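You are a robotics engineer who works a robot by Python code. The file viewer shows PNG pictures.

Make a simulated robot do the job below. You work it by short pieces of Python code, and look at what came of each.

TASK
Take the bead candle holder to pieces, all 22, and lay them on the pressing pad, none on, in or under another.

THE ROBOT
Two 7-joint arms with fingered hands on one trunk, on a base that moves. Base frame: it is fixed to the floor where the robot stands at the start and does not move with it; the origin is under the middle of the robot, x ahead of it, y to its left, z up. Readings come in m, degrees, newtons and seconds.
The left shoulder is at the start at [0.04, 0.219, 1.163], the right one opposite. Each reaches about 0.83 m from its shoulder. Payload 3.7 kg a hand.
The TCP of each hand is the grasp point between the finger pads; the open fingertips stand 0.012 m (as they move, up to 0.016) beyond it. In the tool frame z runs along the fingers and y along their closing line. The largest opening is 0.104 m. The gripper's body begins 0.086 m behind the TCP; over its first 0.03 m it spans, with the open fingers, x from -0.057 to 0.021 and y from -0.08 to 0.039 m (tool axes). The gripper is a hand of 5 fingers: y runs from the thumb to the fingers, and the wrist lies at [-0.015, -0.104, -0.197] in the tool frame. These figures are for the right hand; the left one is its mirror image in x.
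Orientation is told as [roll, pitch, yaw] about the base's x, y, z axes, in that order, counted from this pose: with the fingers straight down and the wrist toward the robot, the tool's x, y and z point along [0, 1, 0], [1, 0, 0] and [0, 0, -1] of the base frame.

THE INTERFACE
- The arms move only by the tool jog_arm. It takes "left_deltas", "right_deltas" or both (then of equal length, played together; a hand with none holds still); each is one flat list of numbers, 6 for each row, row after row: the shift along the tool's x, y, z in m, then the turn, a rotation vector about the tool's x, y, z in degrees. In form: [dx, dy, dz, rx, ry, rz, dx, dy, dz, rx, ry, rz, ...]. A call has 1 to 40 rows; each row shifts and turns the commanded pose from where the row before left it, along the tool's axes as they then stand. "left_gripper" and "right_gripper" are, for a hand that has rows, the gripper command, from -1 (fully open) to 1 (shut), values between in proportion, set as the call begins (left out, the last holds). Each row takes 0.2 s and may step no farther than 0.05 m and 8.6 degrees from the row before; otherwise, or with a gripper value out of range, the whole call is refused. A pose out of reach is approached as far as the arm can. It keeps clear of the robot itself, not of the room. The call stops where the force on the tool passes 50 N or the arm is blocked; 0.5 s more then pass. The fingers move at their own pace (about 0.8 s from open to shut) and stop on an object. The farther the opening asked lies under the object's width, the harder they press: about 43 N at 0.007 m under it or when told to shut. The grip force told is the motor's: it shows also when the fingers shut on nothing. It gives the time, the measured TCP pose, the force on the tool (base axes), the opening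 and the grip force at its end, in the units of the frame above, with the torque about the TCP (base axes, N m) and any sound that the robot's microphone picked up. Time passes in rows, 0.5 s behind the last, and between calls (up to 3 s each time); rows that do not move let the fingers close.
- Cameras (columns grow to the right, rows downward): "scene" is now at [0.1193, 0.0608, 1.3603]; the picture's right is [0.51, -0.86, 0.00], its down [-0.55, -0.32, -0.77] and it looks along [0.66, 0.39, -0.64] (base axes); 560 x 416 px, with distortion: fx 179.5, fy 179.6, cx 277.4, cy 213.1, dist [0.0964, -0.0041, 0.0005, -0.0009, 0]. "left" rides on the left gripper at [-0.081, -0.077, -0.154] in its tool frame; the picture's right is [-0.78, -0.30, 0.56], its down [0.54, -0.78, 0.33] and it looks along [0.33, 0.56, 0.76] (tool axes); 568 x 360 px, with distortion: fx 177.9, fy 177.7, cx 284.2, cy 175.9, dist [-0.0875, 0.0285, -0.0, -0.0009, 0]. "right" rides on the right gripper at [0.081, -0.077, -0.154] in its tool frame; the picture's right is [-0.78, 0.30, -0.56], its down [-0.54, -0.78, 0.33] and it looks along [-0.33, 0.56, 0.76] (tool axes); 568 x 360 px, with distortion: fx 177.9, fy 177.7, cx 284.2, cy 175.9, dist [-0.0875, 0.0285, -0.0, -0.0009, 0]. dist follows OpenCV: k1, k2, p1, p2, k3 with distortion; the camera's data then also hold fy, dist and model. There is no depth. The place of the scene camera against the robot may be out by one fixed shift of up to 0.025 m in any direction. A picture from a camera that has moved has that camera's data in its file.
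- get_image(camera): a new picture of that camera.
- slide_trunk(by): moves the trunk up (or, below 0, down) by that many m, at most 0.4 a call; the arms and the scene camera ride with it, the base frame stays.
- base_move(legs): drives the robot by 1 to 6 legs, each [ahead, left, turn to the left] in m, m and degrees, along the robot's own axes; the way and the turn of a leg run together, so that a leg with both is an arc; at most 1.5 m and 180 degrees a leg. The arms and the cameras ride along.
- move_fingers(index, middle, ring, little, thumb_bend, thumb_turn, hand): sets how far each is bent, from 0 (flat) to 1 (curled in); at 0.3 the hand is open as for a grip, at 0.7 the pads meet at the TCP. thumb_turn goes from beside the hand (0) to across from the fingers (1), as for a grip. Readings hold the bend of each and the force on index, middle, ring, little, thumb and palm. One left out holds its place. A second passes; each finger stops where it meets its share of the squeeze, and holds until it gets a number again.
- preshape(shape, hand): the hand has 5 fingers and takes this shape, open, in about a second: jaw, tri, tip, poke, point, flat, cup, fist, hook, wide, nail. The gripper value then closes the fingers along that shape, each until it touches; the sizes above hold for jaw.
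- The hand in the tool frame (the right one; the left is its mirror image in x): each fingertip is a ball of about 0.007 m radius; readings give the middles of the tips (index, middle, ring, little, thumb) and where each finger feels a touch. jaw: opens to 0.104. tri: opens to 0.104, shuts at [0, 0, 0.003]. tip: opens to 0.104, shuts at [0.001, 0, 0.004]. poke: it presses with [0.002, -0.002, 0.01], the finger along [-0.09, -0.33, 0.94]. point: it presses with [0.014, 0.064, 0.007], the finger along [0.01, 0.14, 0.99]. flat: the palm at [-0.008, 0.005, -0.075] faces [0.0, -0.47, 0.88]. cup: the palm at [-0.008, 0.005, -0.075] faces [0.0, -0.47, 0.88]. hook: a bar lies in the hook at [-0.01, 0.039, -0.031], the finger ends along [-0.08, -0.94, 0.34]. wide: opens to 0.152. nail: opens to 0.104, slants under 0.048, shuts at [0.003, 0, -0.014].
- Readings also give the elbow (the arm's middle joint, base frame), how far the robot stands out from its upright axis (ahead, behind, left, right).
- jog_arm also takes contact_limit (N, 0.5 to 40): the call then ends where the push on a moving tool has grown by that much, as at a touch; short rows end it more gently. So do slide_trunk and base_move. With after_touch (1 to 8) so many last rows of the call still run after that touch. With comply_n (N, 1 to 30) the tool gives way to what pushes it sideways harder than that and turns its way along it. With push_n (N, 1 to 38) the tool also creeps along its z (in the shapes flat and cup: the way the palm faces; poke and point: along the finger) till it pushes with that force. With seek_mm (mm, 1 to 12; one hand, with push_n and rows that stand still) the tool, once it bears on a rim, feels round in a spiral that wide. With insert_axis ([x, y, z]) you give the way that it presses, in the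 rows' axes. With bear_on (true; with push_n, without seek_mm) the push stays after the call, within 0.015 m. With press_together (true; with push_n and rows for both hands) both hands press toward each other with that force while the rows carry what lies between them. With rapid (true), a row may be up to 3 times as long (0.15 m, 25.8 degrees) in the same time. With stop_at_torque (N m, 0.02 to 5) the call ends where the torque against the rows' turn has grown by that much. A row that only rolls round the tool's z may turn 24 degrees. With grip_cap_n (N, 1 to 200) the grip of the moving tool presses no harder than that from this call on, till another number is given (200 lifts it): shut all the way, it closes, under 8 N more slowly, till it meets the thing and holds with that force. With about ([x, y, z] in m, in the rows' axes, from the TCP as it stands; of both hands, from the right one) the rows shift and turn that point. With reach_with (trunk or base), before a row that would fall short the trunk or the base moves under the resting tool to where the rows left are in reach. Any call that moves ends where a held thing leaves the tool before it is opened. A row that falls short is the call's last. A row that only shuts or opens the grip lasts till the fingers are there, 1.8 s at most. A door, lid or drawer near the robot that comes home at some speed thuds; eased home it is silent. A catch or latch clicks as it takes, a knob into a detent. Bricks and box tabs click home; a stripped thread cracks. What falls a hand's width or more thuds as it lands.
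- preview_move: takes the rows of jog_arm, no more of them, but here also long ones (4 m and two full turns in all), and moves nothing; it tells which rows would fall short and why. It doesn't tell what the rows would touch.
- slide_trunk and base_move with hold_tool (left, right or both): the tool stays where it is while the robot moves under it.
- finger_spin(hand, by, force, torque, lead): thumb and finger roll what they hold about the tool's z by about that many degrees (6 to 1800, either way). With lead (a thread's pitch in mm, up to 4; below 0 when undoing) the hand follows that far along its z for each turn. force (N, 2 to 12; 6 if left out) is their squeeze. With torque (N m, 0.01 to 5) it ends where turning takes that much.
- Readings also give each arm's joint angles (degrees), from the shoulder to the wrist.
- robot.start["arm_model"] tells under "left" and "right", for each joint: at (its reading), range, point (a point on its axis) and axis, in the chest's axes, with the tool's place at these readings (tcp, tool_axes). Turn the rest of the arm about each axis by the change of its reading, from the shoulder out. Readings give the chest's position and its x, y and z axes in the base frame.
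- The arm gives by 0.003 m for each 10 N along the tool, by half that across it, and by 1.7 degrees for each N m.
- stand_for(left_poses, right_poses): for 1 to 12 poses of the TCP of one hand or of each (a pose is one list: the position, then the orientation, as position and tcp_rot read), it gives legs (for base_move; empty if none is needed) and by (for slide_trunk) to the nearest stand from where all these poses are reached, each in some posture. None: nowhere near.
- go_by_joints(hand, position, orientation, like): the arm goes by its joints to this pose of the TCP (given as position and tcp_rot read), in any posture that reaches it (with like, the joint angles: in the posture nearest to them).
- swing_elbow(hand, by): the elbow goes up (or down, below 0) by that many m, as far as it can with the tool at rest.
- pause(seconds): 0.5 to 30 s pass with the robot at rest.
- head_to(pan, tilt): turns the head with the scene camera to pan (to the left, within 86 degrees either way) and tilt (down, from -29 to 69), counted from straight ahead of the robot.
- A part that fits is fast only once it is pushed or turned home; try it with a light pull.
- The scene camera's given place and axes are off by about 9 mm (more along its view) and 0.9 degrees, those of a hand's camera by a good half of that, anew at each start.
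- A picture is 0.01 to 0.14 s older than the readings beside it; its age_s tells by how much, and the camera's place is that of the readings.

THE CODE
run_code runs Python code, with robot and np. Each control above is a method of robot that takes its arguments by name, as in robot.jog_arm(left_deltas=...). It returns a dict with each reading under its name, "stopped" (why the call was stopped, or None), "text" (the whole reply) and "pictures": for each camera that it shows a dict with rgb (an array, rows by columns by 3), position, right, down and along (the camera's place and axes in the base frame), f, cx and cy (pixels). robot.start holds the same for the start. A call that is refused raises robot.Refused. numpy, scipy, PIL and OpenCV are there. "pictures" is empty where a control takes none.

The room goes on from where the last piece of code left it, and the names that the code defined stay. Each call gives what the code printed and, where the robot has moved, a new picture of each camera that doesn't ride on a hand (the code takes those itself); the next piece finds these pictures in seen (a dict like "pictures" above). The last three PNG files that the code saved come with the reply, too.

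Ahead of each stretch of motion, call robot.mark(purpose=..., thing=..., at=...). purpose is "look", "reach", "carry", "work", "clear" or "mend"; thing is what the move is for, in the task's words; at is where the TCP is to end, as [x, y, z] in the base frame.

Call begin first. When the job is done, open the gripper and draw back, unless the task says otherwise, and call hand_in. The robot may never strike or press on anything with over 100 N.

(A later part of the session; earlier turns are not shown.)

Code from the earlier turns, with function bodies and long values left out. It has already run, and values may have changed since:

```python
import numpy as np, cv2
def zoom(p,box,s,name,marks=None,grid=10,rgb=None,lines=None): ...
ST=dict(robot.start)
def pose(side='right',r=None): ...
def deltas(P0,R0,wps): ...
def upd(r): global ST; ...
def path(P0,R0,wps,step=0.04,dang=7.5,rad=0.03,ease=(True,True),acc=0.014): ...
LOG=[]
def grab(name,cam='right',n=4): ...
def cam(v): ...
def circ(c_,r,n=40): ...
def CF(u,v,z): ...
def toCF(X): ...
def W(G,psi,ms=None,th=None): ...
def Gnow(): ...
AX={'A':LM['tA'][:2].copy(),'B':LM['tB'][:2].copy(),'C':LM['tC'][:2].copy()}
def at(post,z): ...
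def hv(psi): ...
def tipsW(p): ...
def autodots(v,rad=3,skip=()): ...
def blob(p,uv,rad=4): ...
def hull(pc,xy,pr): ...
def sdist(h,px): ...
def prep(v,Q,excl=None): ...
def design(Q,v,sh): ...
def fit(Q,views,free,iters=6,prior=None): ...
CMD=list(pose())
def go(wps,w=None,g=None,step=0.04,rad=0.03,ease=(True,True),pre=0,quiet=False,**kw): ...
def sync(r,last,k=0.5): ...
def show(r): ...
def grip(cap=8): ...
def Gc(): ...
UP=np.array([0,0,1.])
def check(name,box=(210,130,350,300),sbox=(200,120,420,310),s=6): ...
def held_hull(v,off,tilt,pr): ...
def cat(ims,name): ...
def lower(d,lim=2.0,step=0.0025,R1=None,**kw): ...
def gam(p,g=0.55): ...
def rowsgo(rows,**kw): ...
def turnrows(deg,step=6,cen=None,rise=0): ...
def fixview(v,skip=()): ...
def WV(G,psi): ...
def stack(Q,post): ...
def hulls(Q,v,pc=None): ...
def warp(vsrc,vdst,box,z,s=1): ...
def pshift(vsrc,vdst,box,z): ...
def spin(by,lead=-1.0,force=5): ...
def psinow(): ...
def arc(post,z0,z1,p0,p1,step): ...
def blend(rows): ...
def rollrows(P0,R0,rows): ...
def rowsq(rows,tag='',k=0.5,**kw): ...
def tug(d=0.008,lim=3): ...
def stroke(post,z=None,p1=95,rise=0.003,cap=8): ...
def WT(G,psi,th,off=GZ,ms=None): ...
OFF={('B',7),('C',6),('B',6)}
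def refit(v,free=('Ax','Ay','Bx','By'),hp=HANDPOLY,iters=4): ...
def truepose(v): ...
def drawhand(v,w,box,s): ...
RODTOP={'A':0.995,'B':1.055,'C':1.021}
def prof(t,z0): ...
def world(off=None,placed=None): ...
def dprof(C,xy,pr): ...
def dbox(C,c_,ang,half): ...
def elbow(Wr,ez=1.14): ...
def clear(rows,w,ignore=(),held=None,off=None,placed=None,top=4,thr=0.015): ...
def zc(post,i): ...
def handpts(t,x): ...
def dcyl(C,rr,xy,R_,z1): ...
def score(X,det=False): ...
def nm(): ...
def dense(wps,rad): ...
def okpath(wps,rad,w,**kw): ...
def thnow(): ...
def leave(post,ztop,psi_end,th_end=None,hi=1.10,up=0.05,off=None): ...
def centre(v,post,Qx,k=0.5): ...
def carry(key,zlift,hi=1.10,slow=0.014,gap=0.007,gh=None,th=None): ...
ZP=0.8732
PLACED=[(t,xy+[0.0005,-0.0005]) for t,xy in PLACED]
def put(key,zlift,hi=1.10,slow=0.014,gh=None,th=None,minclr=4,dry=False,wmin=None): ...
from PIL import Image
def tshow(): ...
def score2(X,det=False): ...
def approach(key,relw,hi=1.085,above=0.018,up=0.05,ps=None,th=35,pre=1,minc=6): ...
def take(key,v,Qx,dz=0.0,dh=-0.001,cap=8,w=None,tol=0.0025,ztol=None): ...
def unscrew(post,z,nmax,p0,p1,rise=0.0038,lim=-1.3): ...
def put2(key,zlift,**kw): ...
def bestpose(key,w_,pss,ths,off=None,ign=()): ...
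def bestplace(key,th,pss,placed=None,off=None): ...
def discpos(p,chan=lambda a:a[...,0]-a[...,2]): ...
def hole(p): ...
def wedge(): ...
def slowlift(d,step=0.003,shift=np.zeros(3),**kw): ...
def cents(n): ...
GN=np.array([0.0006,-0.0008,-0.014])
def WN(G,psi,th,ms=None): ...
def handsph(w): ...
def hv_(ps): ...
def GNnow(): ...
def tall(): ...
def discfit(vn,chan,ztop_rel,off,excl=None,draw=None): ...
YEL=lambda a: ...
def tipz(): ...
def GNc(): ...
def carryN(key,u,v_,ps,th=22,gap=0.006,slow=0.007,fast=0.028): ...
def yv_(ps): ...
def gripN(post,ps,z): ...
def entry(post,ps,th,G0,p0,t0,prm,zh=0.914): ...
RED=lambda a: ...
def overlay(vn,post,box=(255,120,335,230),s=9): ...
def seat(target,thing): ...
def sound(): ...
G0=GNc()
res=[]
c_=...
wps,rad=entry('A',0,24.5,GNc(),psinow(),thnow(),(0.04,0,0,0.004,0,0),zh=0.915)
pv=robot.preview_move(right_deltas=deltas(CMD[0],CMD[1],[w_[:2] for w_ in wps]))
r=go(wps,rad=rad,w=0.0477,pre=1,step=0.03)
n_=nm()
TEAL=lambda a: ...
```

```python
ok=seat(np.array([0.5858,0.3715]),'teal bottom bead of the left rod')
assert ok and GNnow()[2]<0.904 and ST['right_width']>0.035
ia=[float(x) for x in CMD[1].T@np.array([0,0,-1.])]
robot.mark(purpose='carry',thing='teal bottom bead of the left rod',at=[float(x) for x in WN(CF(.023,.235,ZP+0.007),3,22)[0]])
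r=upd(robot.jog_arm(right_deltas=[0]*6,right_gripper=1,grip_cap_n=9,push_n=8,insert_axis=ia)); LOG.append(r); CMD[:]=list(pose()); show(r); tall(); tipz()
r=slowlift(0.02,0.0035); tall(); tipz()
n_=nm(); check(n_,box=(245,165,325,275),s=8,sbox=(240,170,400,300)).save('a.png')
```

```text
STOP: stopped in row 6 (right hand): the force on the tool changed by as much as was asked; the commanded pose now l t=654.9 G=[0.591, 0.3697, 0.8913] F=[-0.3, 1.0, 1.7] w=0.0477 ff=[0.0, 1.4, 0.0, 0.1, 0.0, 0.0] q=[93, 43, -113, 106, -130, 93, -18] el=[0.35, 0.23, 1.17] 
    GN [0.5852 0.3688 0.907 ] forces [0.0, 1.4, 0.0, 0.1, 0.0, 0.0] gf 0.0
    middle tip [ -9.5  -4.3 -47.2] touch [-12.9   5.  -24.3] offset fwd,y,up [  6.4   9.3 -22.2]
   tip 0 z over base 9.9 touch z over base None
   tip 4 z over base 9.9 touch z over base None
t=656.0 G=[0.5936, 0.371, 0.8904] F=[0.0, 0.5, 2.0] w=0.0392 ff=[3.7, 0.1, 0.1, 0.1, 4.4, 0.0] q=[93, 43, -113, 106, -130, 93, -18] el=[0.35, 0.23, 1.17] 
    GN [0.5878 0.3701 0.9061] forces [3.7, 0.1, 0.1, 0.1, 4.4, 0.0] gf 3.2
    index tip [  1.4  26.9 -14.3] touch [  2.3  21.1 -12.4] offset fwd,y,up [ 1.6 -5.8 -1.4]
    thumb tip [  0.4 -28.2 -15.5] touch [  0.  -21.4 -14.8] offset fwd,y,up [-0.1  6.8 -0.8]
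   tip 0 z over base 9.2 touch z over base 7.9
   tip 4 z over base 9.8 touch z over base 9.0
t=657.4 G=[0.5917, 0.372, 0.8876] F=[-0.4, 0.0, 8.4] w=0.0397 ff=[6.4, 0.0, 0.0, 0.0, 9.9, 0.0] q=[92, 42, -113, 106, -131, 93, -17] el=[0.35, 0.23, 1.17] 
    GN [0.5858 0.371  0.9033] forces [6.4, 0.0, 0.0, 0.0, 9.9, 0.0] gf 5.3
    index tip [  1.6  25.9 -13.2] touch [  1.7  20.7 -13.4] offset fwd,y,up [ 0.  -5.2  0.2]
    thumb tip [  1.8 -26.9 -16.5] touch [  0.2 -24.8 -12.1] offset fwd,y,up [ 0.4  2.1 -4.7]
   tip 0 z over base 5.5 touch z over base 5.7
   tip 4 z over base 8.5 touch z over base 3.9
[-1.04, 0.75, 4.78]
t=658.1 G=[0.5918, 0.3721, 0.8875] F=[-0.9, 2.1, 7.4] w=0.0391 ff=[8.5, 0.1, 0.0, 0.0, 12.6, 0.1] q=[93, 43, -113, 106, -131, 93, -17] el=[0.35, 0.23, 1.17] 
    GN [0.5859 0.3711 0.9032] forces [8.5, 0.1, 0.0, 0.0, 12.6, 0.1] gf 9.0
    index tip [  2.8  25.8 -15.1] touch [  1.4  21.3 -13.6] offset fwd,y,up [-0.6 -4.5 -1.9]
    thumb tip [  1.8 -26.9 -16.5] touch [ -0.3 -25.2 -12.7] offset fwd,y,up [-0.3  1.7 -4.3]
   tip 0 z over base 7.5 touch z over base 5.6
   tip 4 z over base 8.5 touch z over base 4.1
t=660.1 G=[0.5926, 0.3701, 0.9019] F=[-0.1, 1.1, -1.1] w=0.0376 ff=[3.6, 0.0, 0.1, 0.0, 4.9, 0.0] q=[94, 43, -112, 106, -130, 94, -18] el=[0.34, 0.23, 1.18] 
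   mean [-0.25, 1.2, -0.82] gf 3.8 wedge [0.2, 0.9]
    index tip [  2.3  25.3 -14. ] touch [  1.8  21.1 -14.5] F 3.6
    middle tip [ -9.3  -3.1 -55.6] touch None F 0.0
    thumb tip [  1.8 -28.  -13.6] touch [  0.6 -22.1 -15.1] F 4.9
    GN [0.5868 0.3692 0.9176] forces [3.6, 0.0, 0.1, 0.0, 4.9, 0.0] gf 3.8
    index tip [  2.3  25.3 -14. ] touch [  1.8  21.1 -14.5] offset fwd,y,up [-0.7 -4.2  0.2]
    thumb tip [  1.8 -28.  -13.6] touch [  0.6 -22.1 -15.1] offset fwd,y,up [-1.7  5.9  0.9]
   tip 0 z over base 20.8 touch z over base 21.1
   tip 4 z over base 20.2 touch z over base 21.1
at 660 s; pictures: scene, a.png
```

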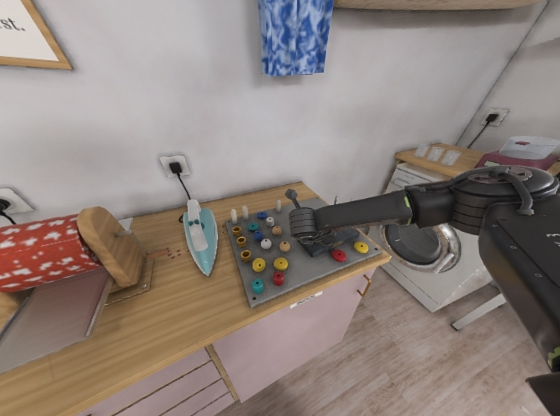

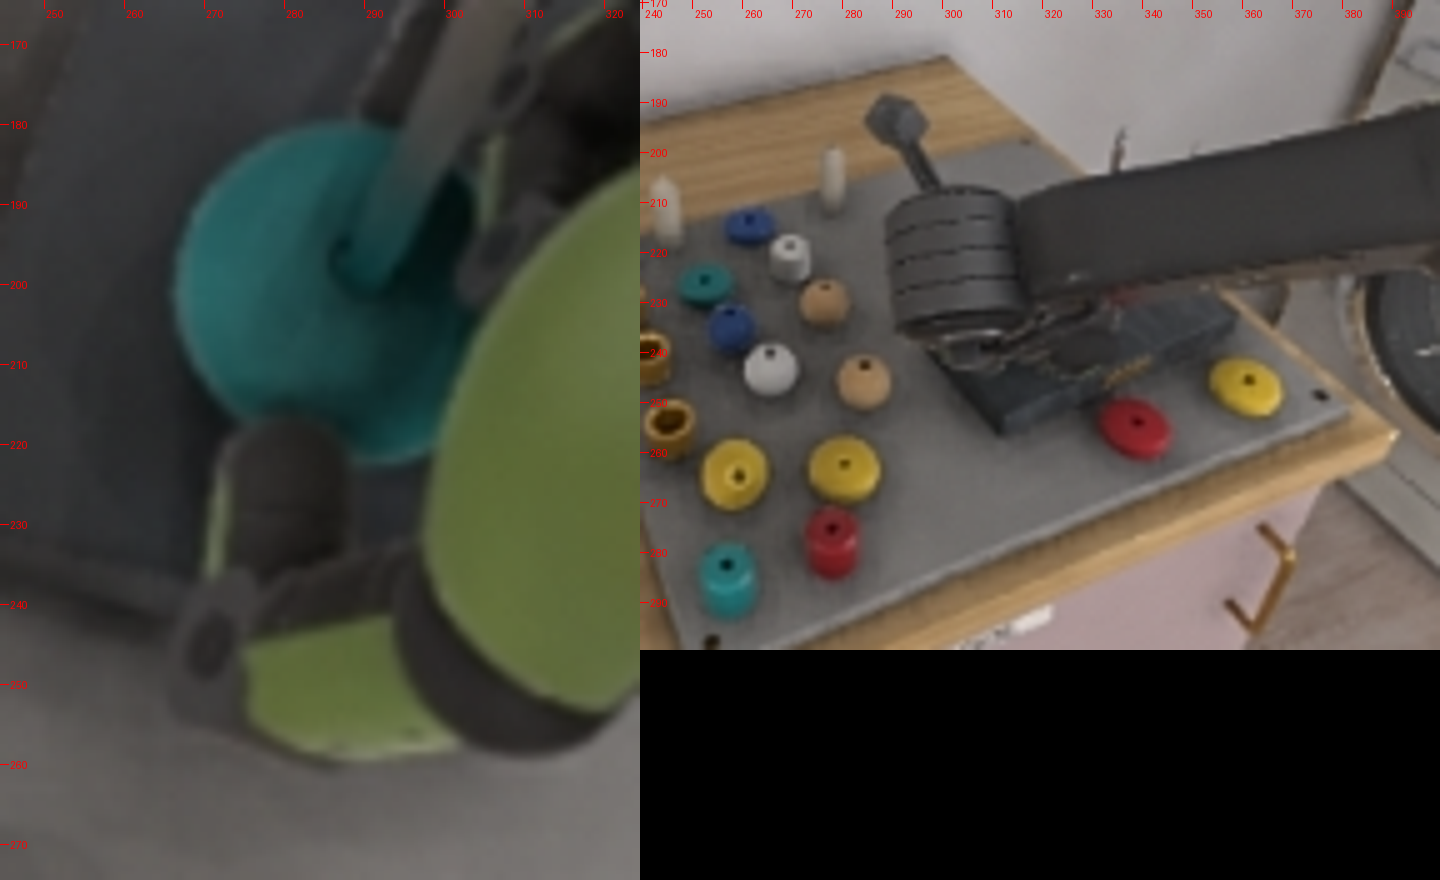

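```python
r=slowlift(RODTOP['A']-0.018-GNnow()[2],0.0065,shift=np.array([-0.0002,0.0013,0])); tall()
n_=nm(); check(n_,box=(245,165,325,275),s=8,sbox=(240,170,400,300)).save('b.png')
assert sound() and not r['stopped']
wps,rad,T=carryN('A0',.024,.236,3,gap=0.007)
OFF.add(('A',0))
c_=okpath(wps,rad,0.038,ignore=('pad',),top=6,thr=0.03)
assert all(x[0]>=8 or (x[1]=='rodA' and x[2]=='middle') for x in c_)
pv=robot.preview_move(right_deltas=deltas(CMD[0],CMD[1],[w_[:2] for w_ in wps])); assert 'every row is in reach' in pv['text']
robot.mark(purpose='carry',thing='teal bottom bead of the left rod',at=[float(x) for x in wps[-1][0]])
r=go(wps,rad=rad); tall()
print('GN over pad',(GNnow()[2]-ZP)*1000, toCF(GNnow()))
check(nm(),box=(225,145,345,295),s=6,sbox=(240,170,400,300)).save('a.png')
```

```text
t=662.8 G=[0.5935, 0.3718, 0.9625] F=[-0.4, 0.2, -0.4] w=0.0378 ff=[4.0, 0.1, 0.0, 0.0, 4.0, 0.0] q=[100, 44, -109, 108, -124, 99, -23] el=[0.34, 0.22, 1.21] 
   mean [-0.39, 0.11, -0.23] gf 4.0 wedge [-0.2, -0.6]
    index tip [  2.3  25.3 -14. ] touch [  2.   20.5 -13.9] F 4.0
    middle tip [ -9.5  -2.6 -55.3] touch None F 0.1
    thumb tip [  1.  -27.8 -15.2] touch [  0.5 -21.8 -14.8] F 4.0
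    GN [0.5877 0.3709 0.9782] forces [4.0, 0.1, 0.0, 0.0, 4.0, 0.0] gf 4.0
    index tip [  2.3  25.3 -14. ] touch [  2.   20.5 -13.9] offset fwd,y,up [-0.2 -4.8 -0.2]
    thumb tip [  1.  -27.8 -15.2] touch [  0.5 -21.8 -14.8] offset fwd,y,up [-0.3  6.  -0.6]
   clear [(5, 'rodA', 'middle'), (17, 'rodB', 'index'), (19, 'base', 'index')]
rows 15 err mm [ 0.2 -1.1 -1.2] deg [ 0.2  0.1 -0.1] t=666.2 G=[0.5108, 0.4129, 0.8706] F=[-1.0, 0.1, 0.5] w=0.0376 ff=[3.5, 0.0, 0.0, 0.1, 3.5, 0.0] q=[95, 39, -121, 121, -128, 97, -3] el=[0.36, 0.24, 1.18] 
    GN [0.5058 0.4117 0.8865] forces [3.5, 0.0, 0.0, 0.1, 3.5, 0.0] gf 4.5
    index tip [  0.9  25.9 -13.2] touch [  1.3  21.2 -12.4] offset fwd,y,up [ 0.7 -4.7 -0.6]
    thumb tip [  2.1 -26.4 -15.4] touch [  0.9 -21.6 -15.2] offset fwd,y,up [-1.   4.8 -0.6]
GN over pad 13.316212244097404 [0.0241588  0.23488291 0.88651621]
at 666 s; pictures: scene, b.png, a.png
```

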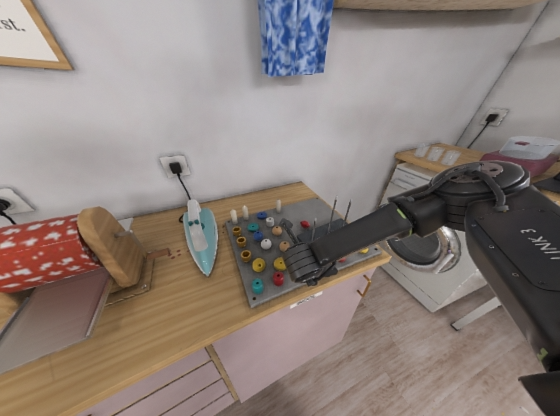

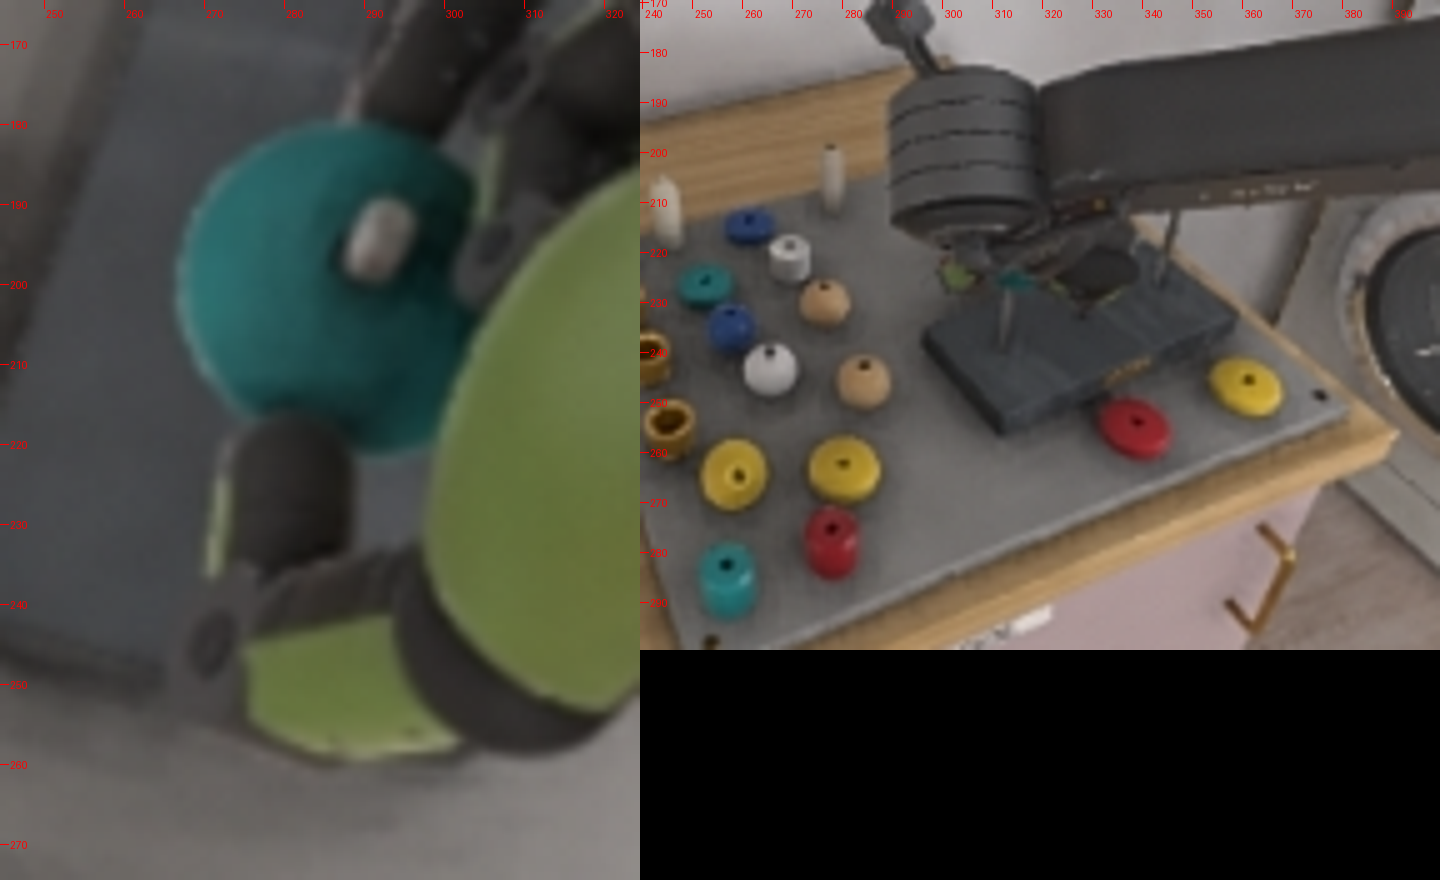

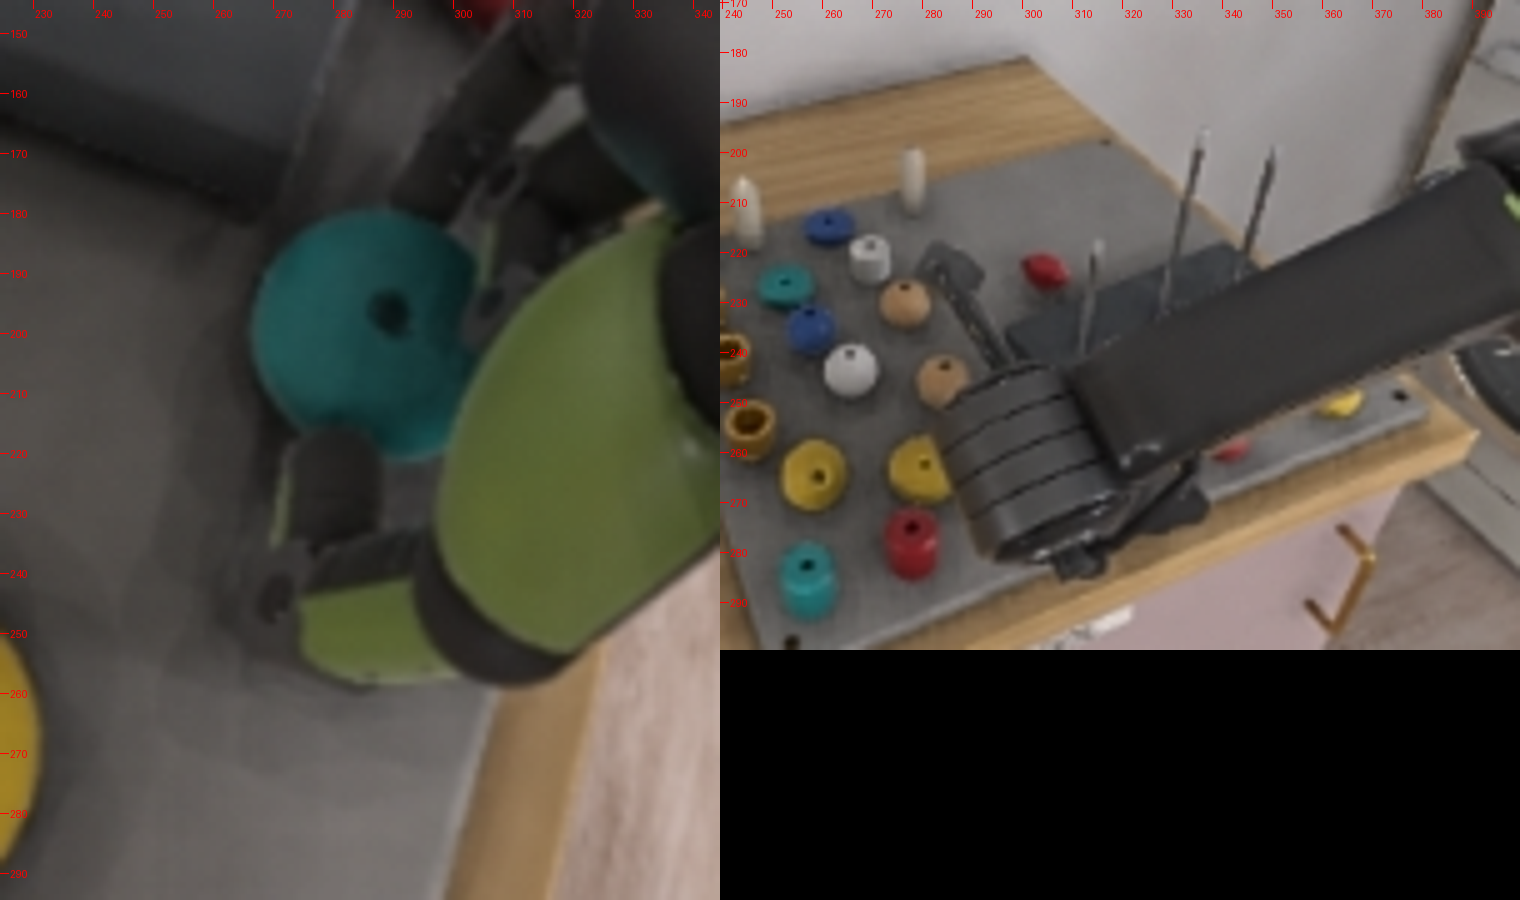

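```python
r=lower(0.0055,lim=1.5,step=0.0017); tall(); print('GN over pad',(GNnow()[2]-ZP)*1000)
PLACED.append(('disc',GNnow()[:2].copy()))
G0=GNc()
w1=[WN(G0+UP*0.03,psinow(),thnow()),WN(G0+UP*0.075+np.array([-0.015,-0.01,0]),8,22)]
w2=[WN(np.array([0.46,0.30,1.05]),25,22),WN(np.array([0.43,0.17,1.12]),35,22)]
print(clear(dense(w1,0.02)[8:],0.0477,ignore=('pad','p20disc'),thr=0.03))
print(clear(path(w1[-1][0],w1[-1][1],w2,rad=0.06,step=0.01),0.104,ignore=(),thr=0.06))
pv=robot.preview_move(right_deltas=deltas(CMD[0],CMD[1],[w_[:2] for w_ in w1+w2])); print(pv['text'][:200])
assert 'every row is in reach' in pv['text'] and GNnow()[2]-ZP<0.0095
robot.mark(purpose='clear',thing='teal bottom bead of the left rod',at=[float(x) for x in w2[-1][0]])
r=go(w1,rad=0.02,w=0.0477,pre=1,step=0.03)
p=grab('Rend1',n=2); zoom(p,(140,60,420,340),4,None).save('b.png')
r=go(w2,rad=0.06,g=-1)
q=grab('Send','scene',n=4); zoom(q,(205,175,400,315),8,None).save('a.png')
```

```text
t=667.3 G=[0.5118, 0.4137, 0.8654] F=[-0.3, -0.1, 0.8] w=0.0376 ff=[3.8, 0.0, 0.0, 0.1, 3.6, 0.1] q=[95, 39, -121, 120, -128, 97, -3] el=[0.36, 0.25, 1.18] 
    GN [0.5068 0.4125 0.8813] forces [3.8, 0.0, 0.0, 0.1, 3.6, 0.1] gf 4.3
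    index tip [  0.9  25.9 -13.2] touch [  1.8  21.4 -13.1] offset fwd,y,up [ 0.9 -4.5  0.3]
    thumb tip [  2.1 -26.4 -15.4] touch [  0.9 -21.9 -14.7] offset fwd,y,up [-0.9  4.5 -1.1]
GN over pad 8.11621224409742
[]
[]
every row is in reach
right fingertips at the last pose, as now bent (base frame): [[0.448, 0.15, 1.118], [0.411, 0.156, 1.153], [0.396, 0.146, 1.154], [0.385, 0.139, 1.154], [0.414, 0.19, 1.12]]
rows 6 err mm [-0.7 -0.5 -1.7] deg [-0.   0.2  0.1] t=669.6 G=[0.4954, 0.4035, 0.9389] F=[-0.3, -0.2, -0.3] w=0.0472 ff=[0.0, 0.0, 0.0, 0.1, 0.0, 0.0] q=[106, 46, -119, 130, -123, 100, -11] el=[0.33, 0.21, 1.22] 
rows 10 err mm [ 0.7  1.7 -2.1] deg [ 0.1 -0.  -0.1] t=672.7 G=[0.4344, 0.1753, 1.102] F=[0.1, 0.8, 0.2] w=0.1023 ff=[0.0, 0.0, 0.0, 0.0, 0.0, 0.1] q=[137, 103, -104, 123, -110, 90, -108] el=[0.07, 0.12, 1.12]
at 673 s; pictures: scene, b.png, a.png
```

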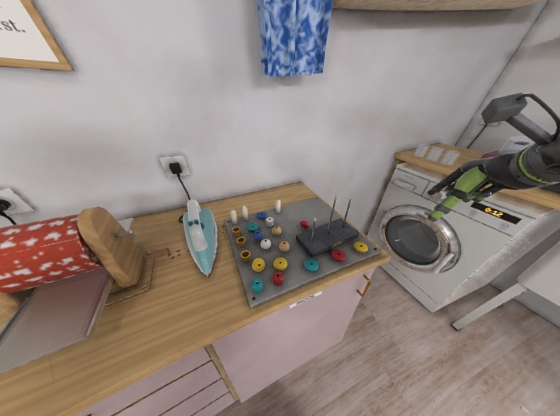

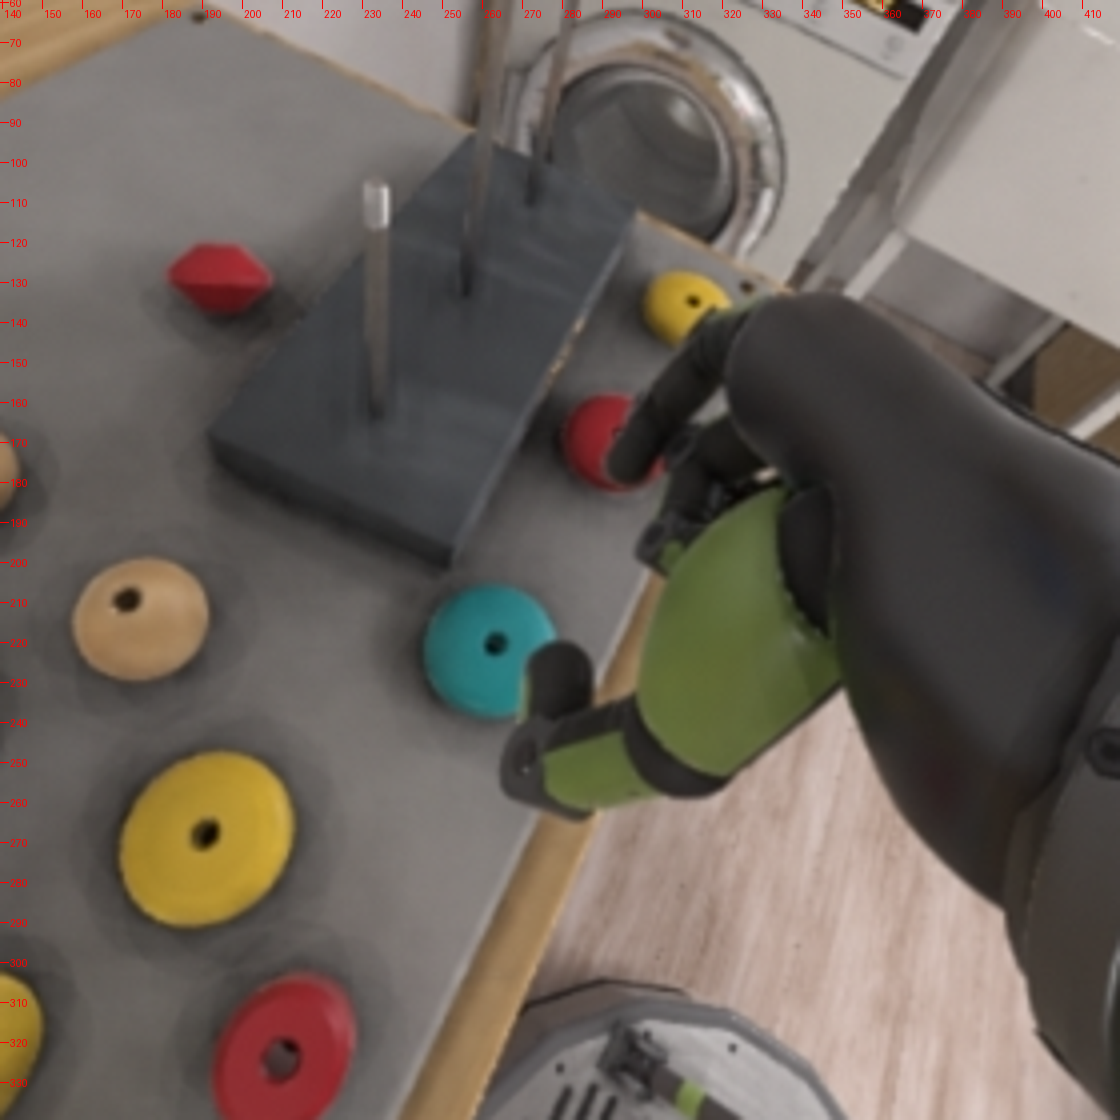

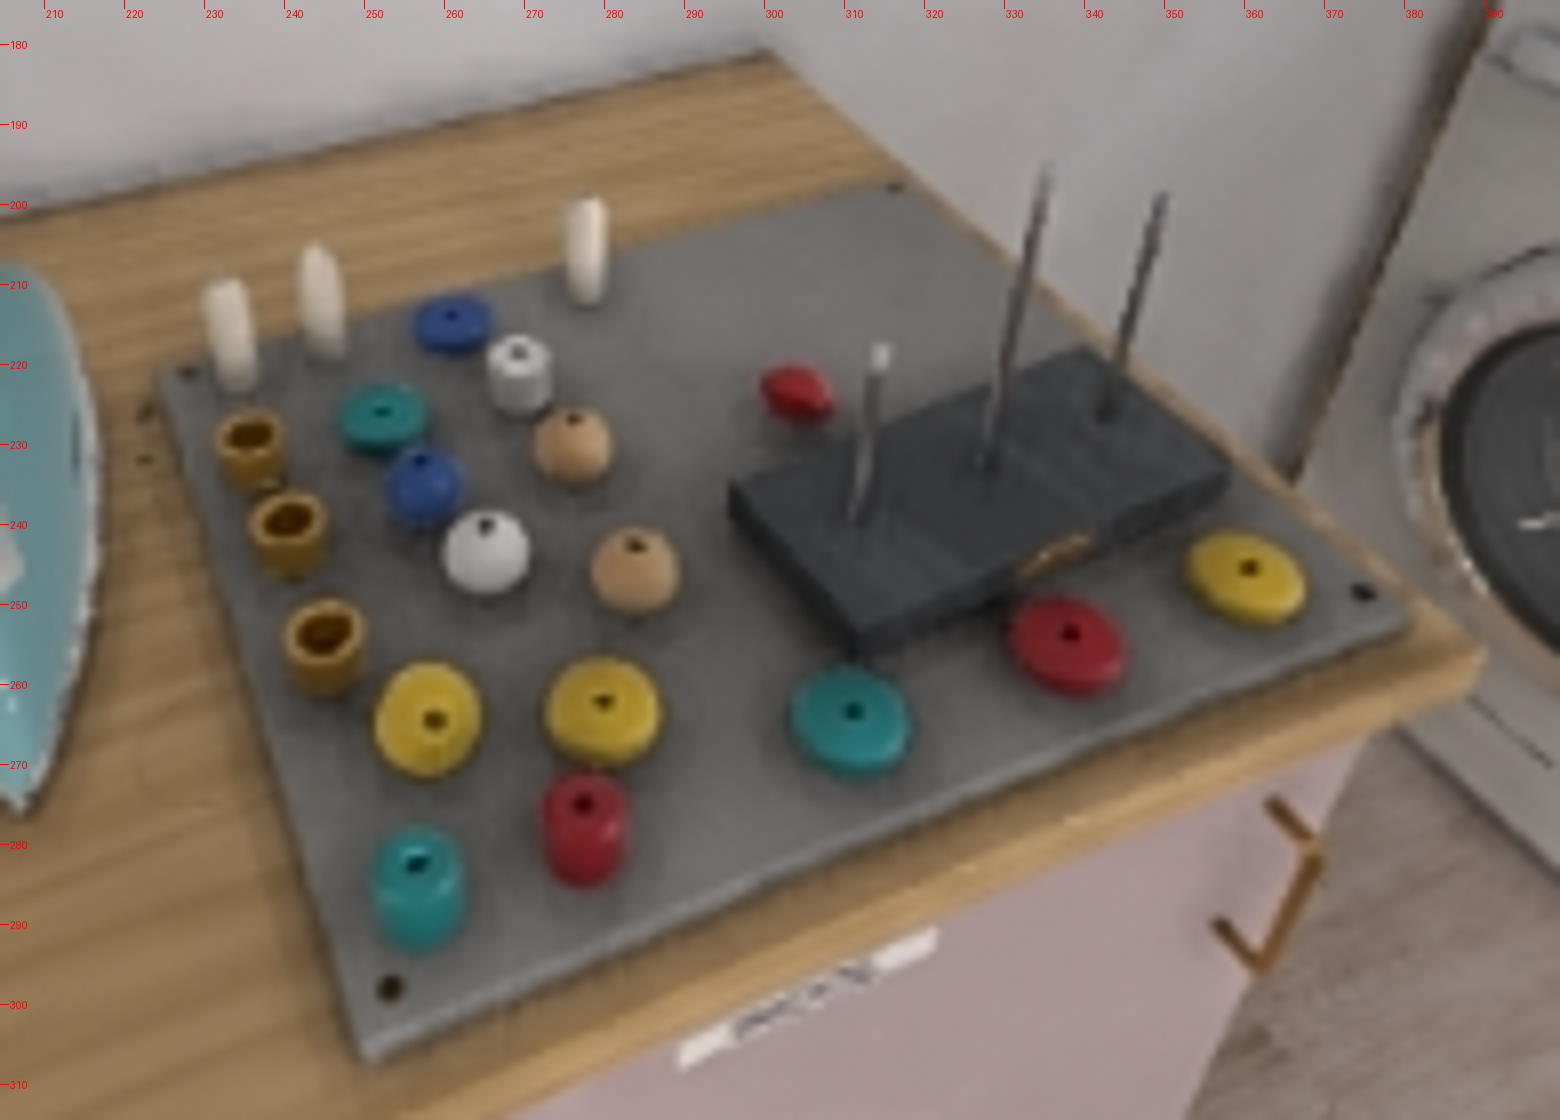

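```python
q=grab('Send2','scene',n=4); zoom(q,(205,175,400,315),7,None).save('a.png')
p=grab('Rend2',n=2); Image.fromarray(np.asarray(p['rgb']).astype('uint8')).resize((1136,720),Image.LANCZOS).save('b.png')
print(len(PLACED),'loose pieces + base')
rad_=lambda t:float(prof(t,ZP)[:,0].max())
for i,(t,xy) in enumerate(PLACED):
    c=toCF(np.r_[xy,ZP]); r_=rad_(t)
    edge=min(c[0]+0.015,0.365-c[0],c[1]+0.015,0.445-c[1])-r_
    gap=min(np.linalg.norm(xy-x2)-r_-rad_(t2) for j,(t2,x2) in enumerate(PLACED) if j!=i)
    ang=np.arctan2(AX['C'][0]-AX['A'][0],AX['A'][1]-AX['C'][1])
    db=float(dbox(np.r_[xy,0.887][None],np.r_[AX['B'],0.887],ang,np.array([.047,.107,.014]))[0])-r_
    print(i,t,'to pad edge %.0f mm, to next piece %.0f mm, to base %.0f mm'%(edge*1000,gap*1000,db*1000))
print('right',ST['right_position'],ST['right_width'],ST['right_finger forces'],'left',ST['left_position'],ST['left_width'])
```

```text
21 loose pieces + base
0 candle to pad edge 21 mm, to next piece 30 mm, to base 252 mm
1 candle to pad edge 18 mm, to next piece 30 mm, to base 222 mm
2 cup to pad edge 16 mm, to next piece 26 mm, to base 203 mm
3 disc to pad edge 16 mm, to next piece 27 mm, to base 171 mm
4 candle to pad edge 26 mm, to next piece 42 mm, to base 172 mm
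5 cup to pad edge 18 mm, to next piece 28 mm, to base 175 mm
6 disc to pad edge 72 mm, to next piece 22 mm, to base 152 mm
7 saucer to pad edge 152 mm, to next piece 76 mm, to base 22 mm
8 barrel to pad edge 87 mm, to next piece 27 mm, to base 116 mm
9 ball to pad edge 76 mm, to next piece 18 mm, to base 119 mm
10 ball to pad edge 146 mm, to next piece 30 mm, to base 56 mm
11 saucer to pad edge 37 mm, to next piece 20 mm, to base 145 mm
12 barrel to pad edge 18 mm, to next piece 32 mm, to base 181 mm
13 ball to pad edge 90 mm, to next piece 18 mm, to base 92 mm
14 cup to pad edge 15 mm, to next piece 20 mm, to base 173 mm
15 disc to pad edge 59 mm, to next piece 21 mm, to base 78 mm
16 barrel to pad edge 17 mm, to next piece 21 mm, to base 122 mm
17 ball to pad edge 116 mm, to next piece 24 mm, to base 42 mm
18 disc to pad edge 16 mm, to next piece 47 mm, to base 20 mm
19 disc to pad edge 13 mm, to next piece 47 mm, to base 15 mm
20 disc to pad edge 18 mm, to next piece 50 mm, to base 8 mm
right [0.4348, 0.1741, 1.1047] 0.1023 [0.0, 0.0, 0.0, 0.0, 0.0, 0.1] left [0.3265, 1.0166, 1.3006] 0.1036
at 673 s; pictures: a.png, b.png
```

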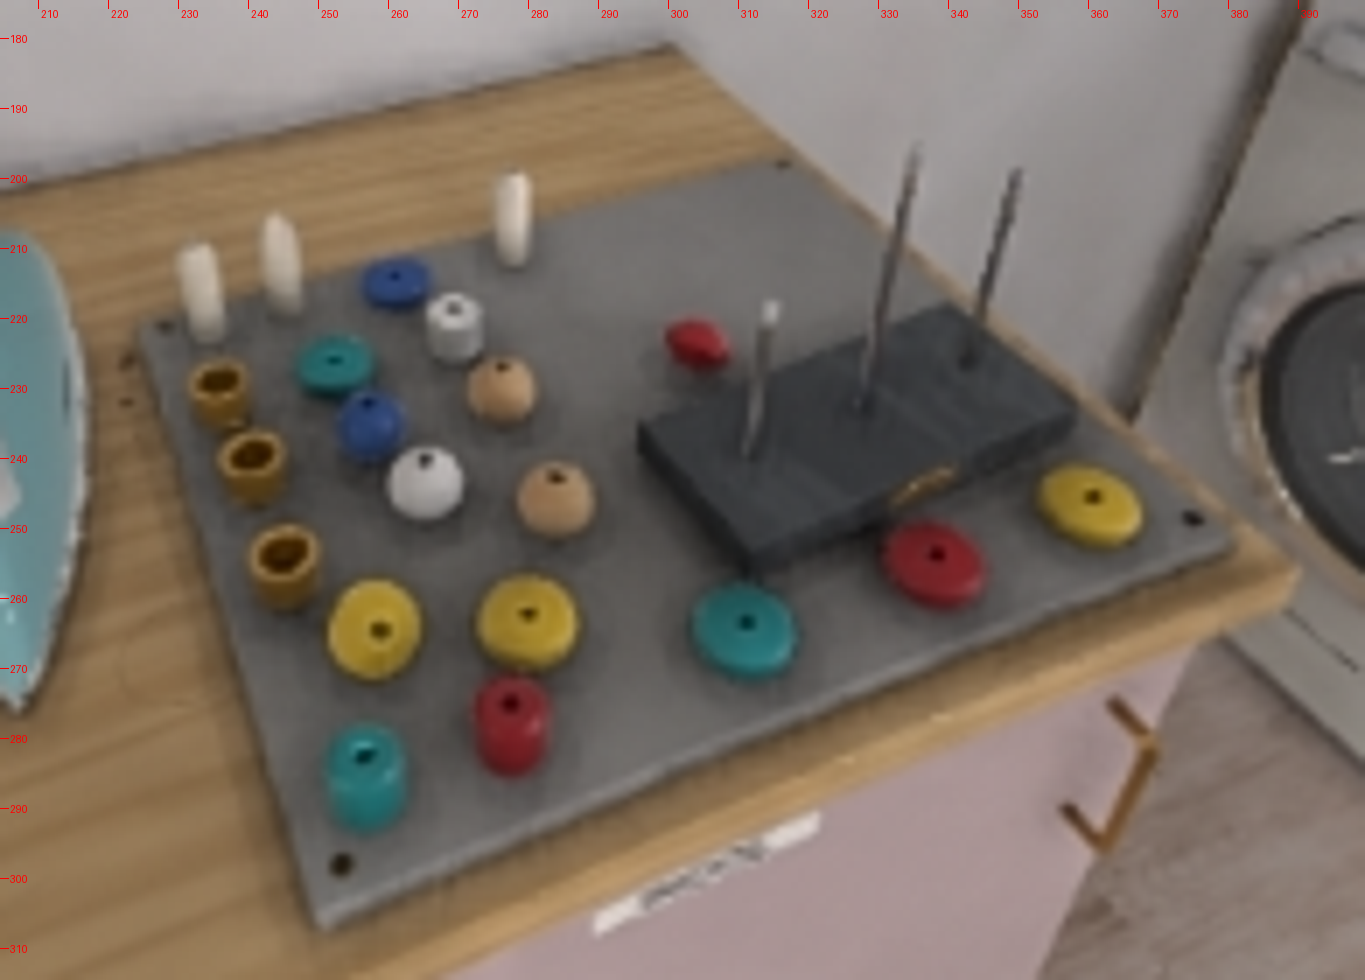

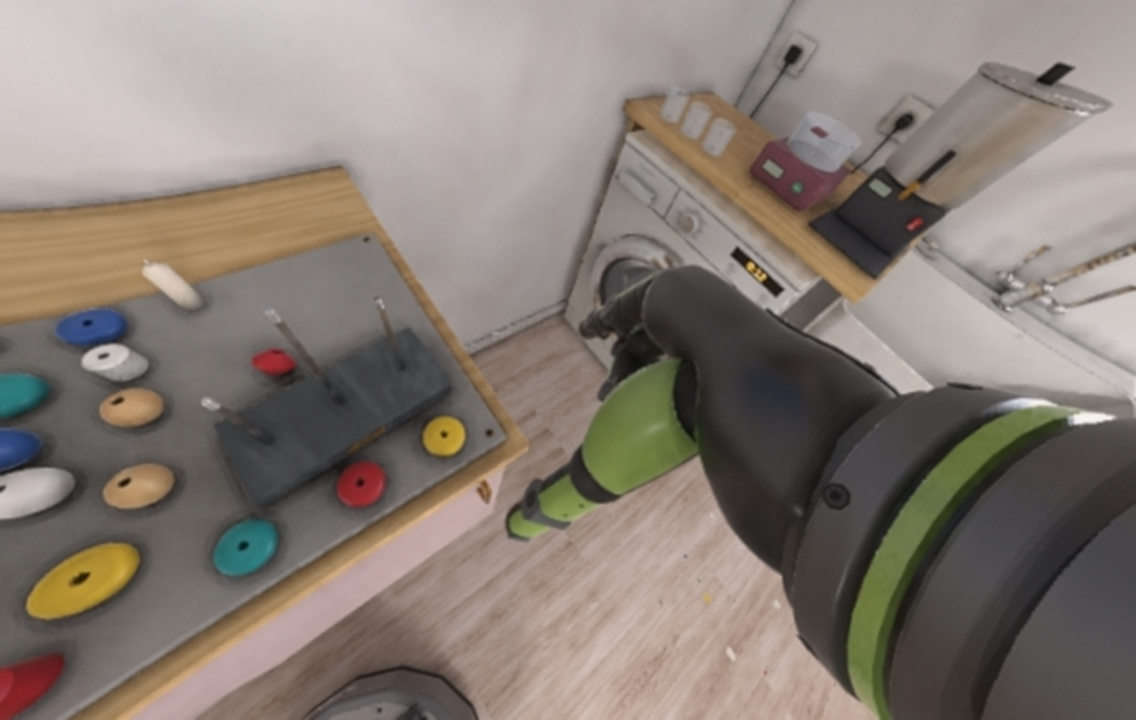

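Request:
hand_in()

```text
Handed in.
```

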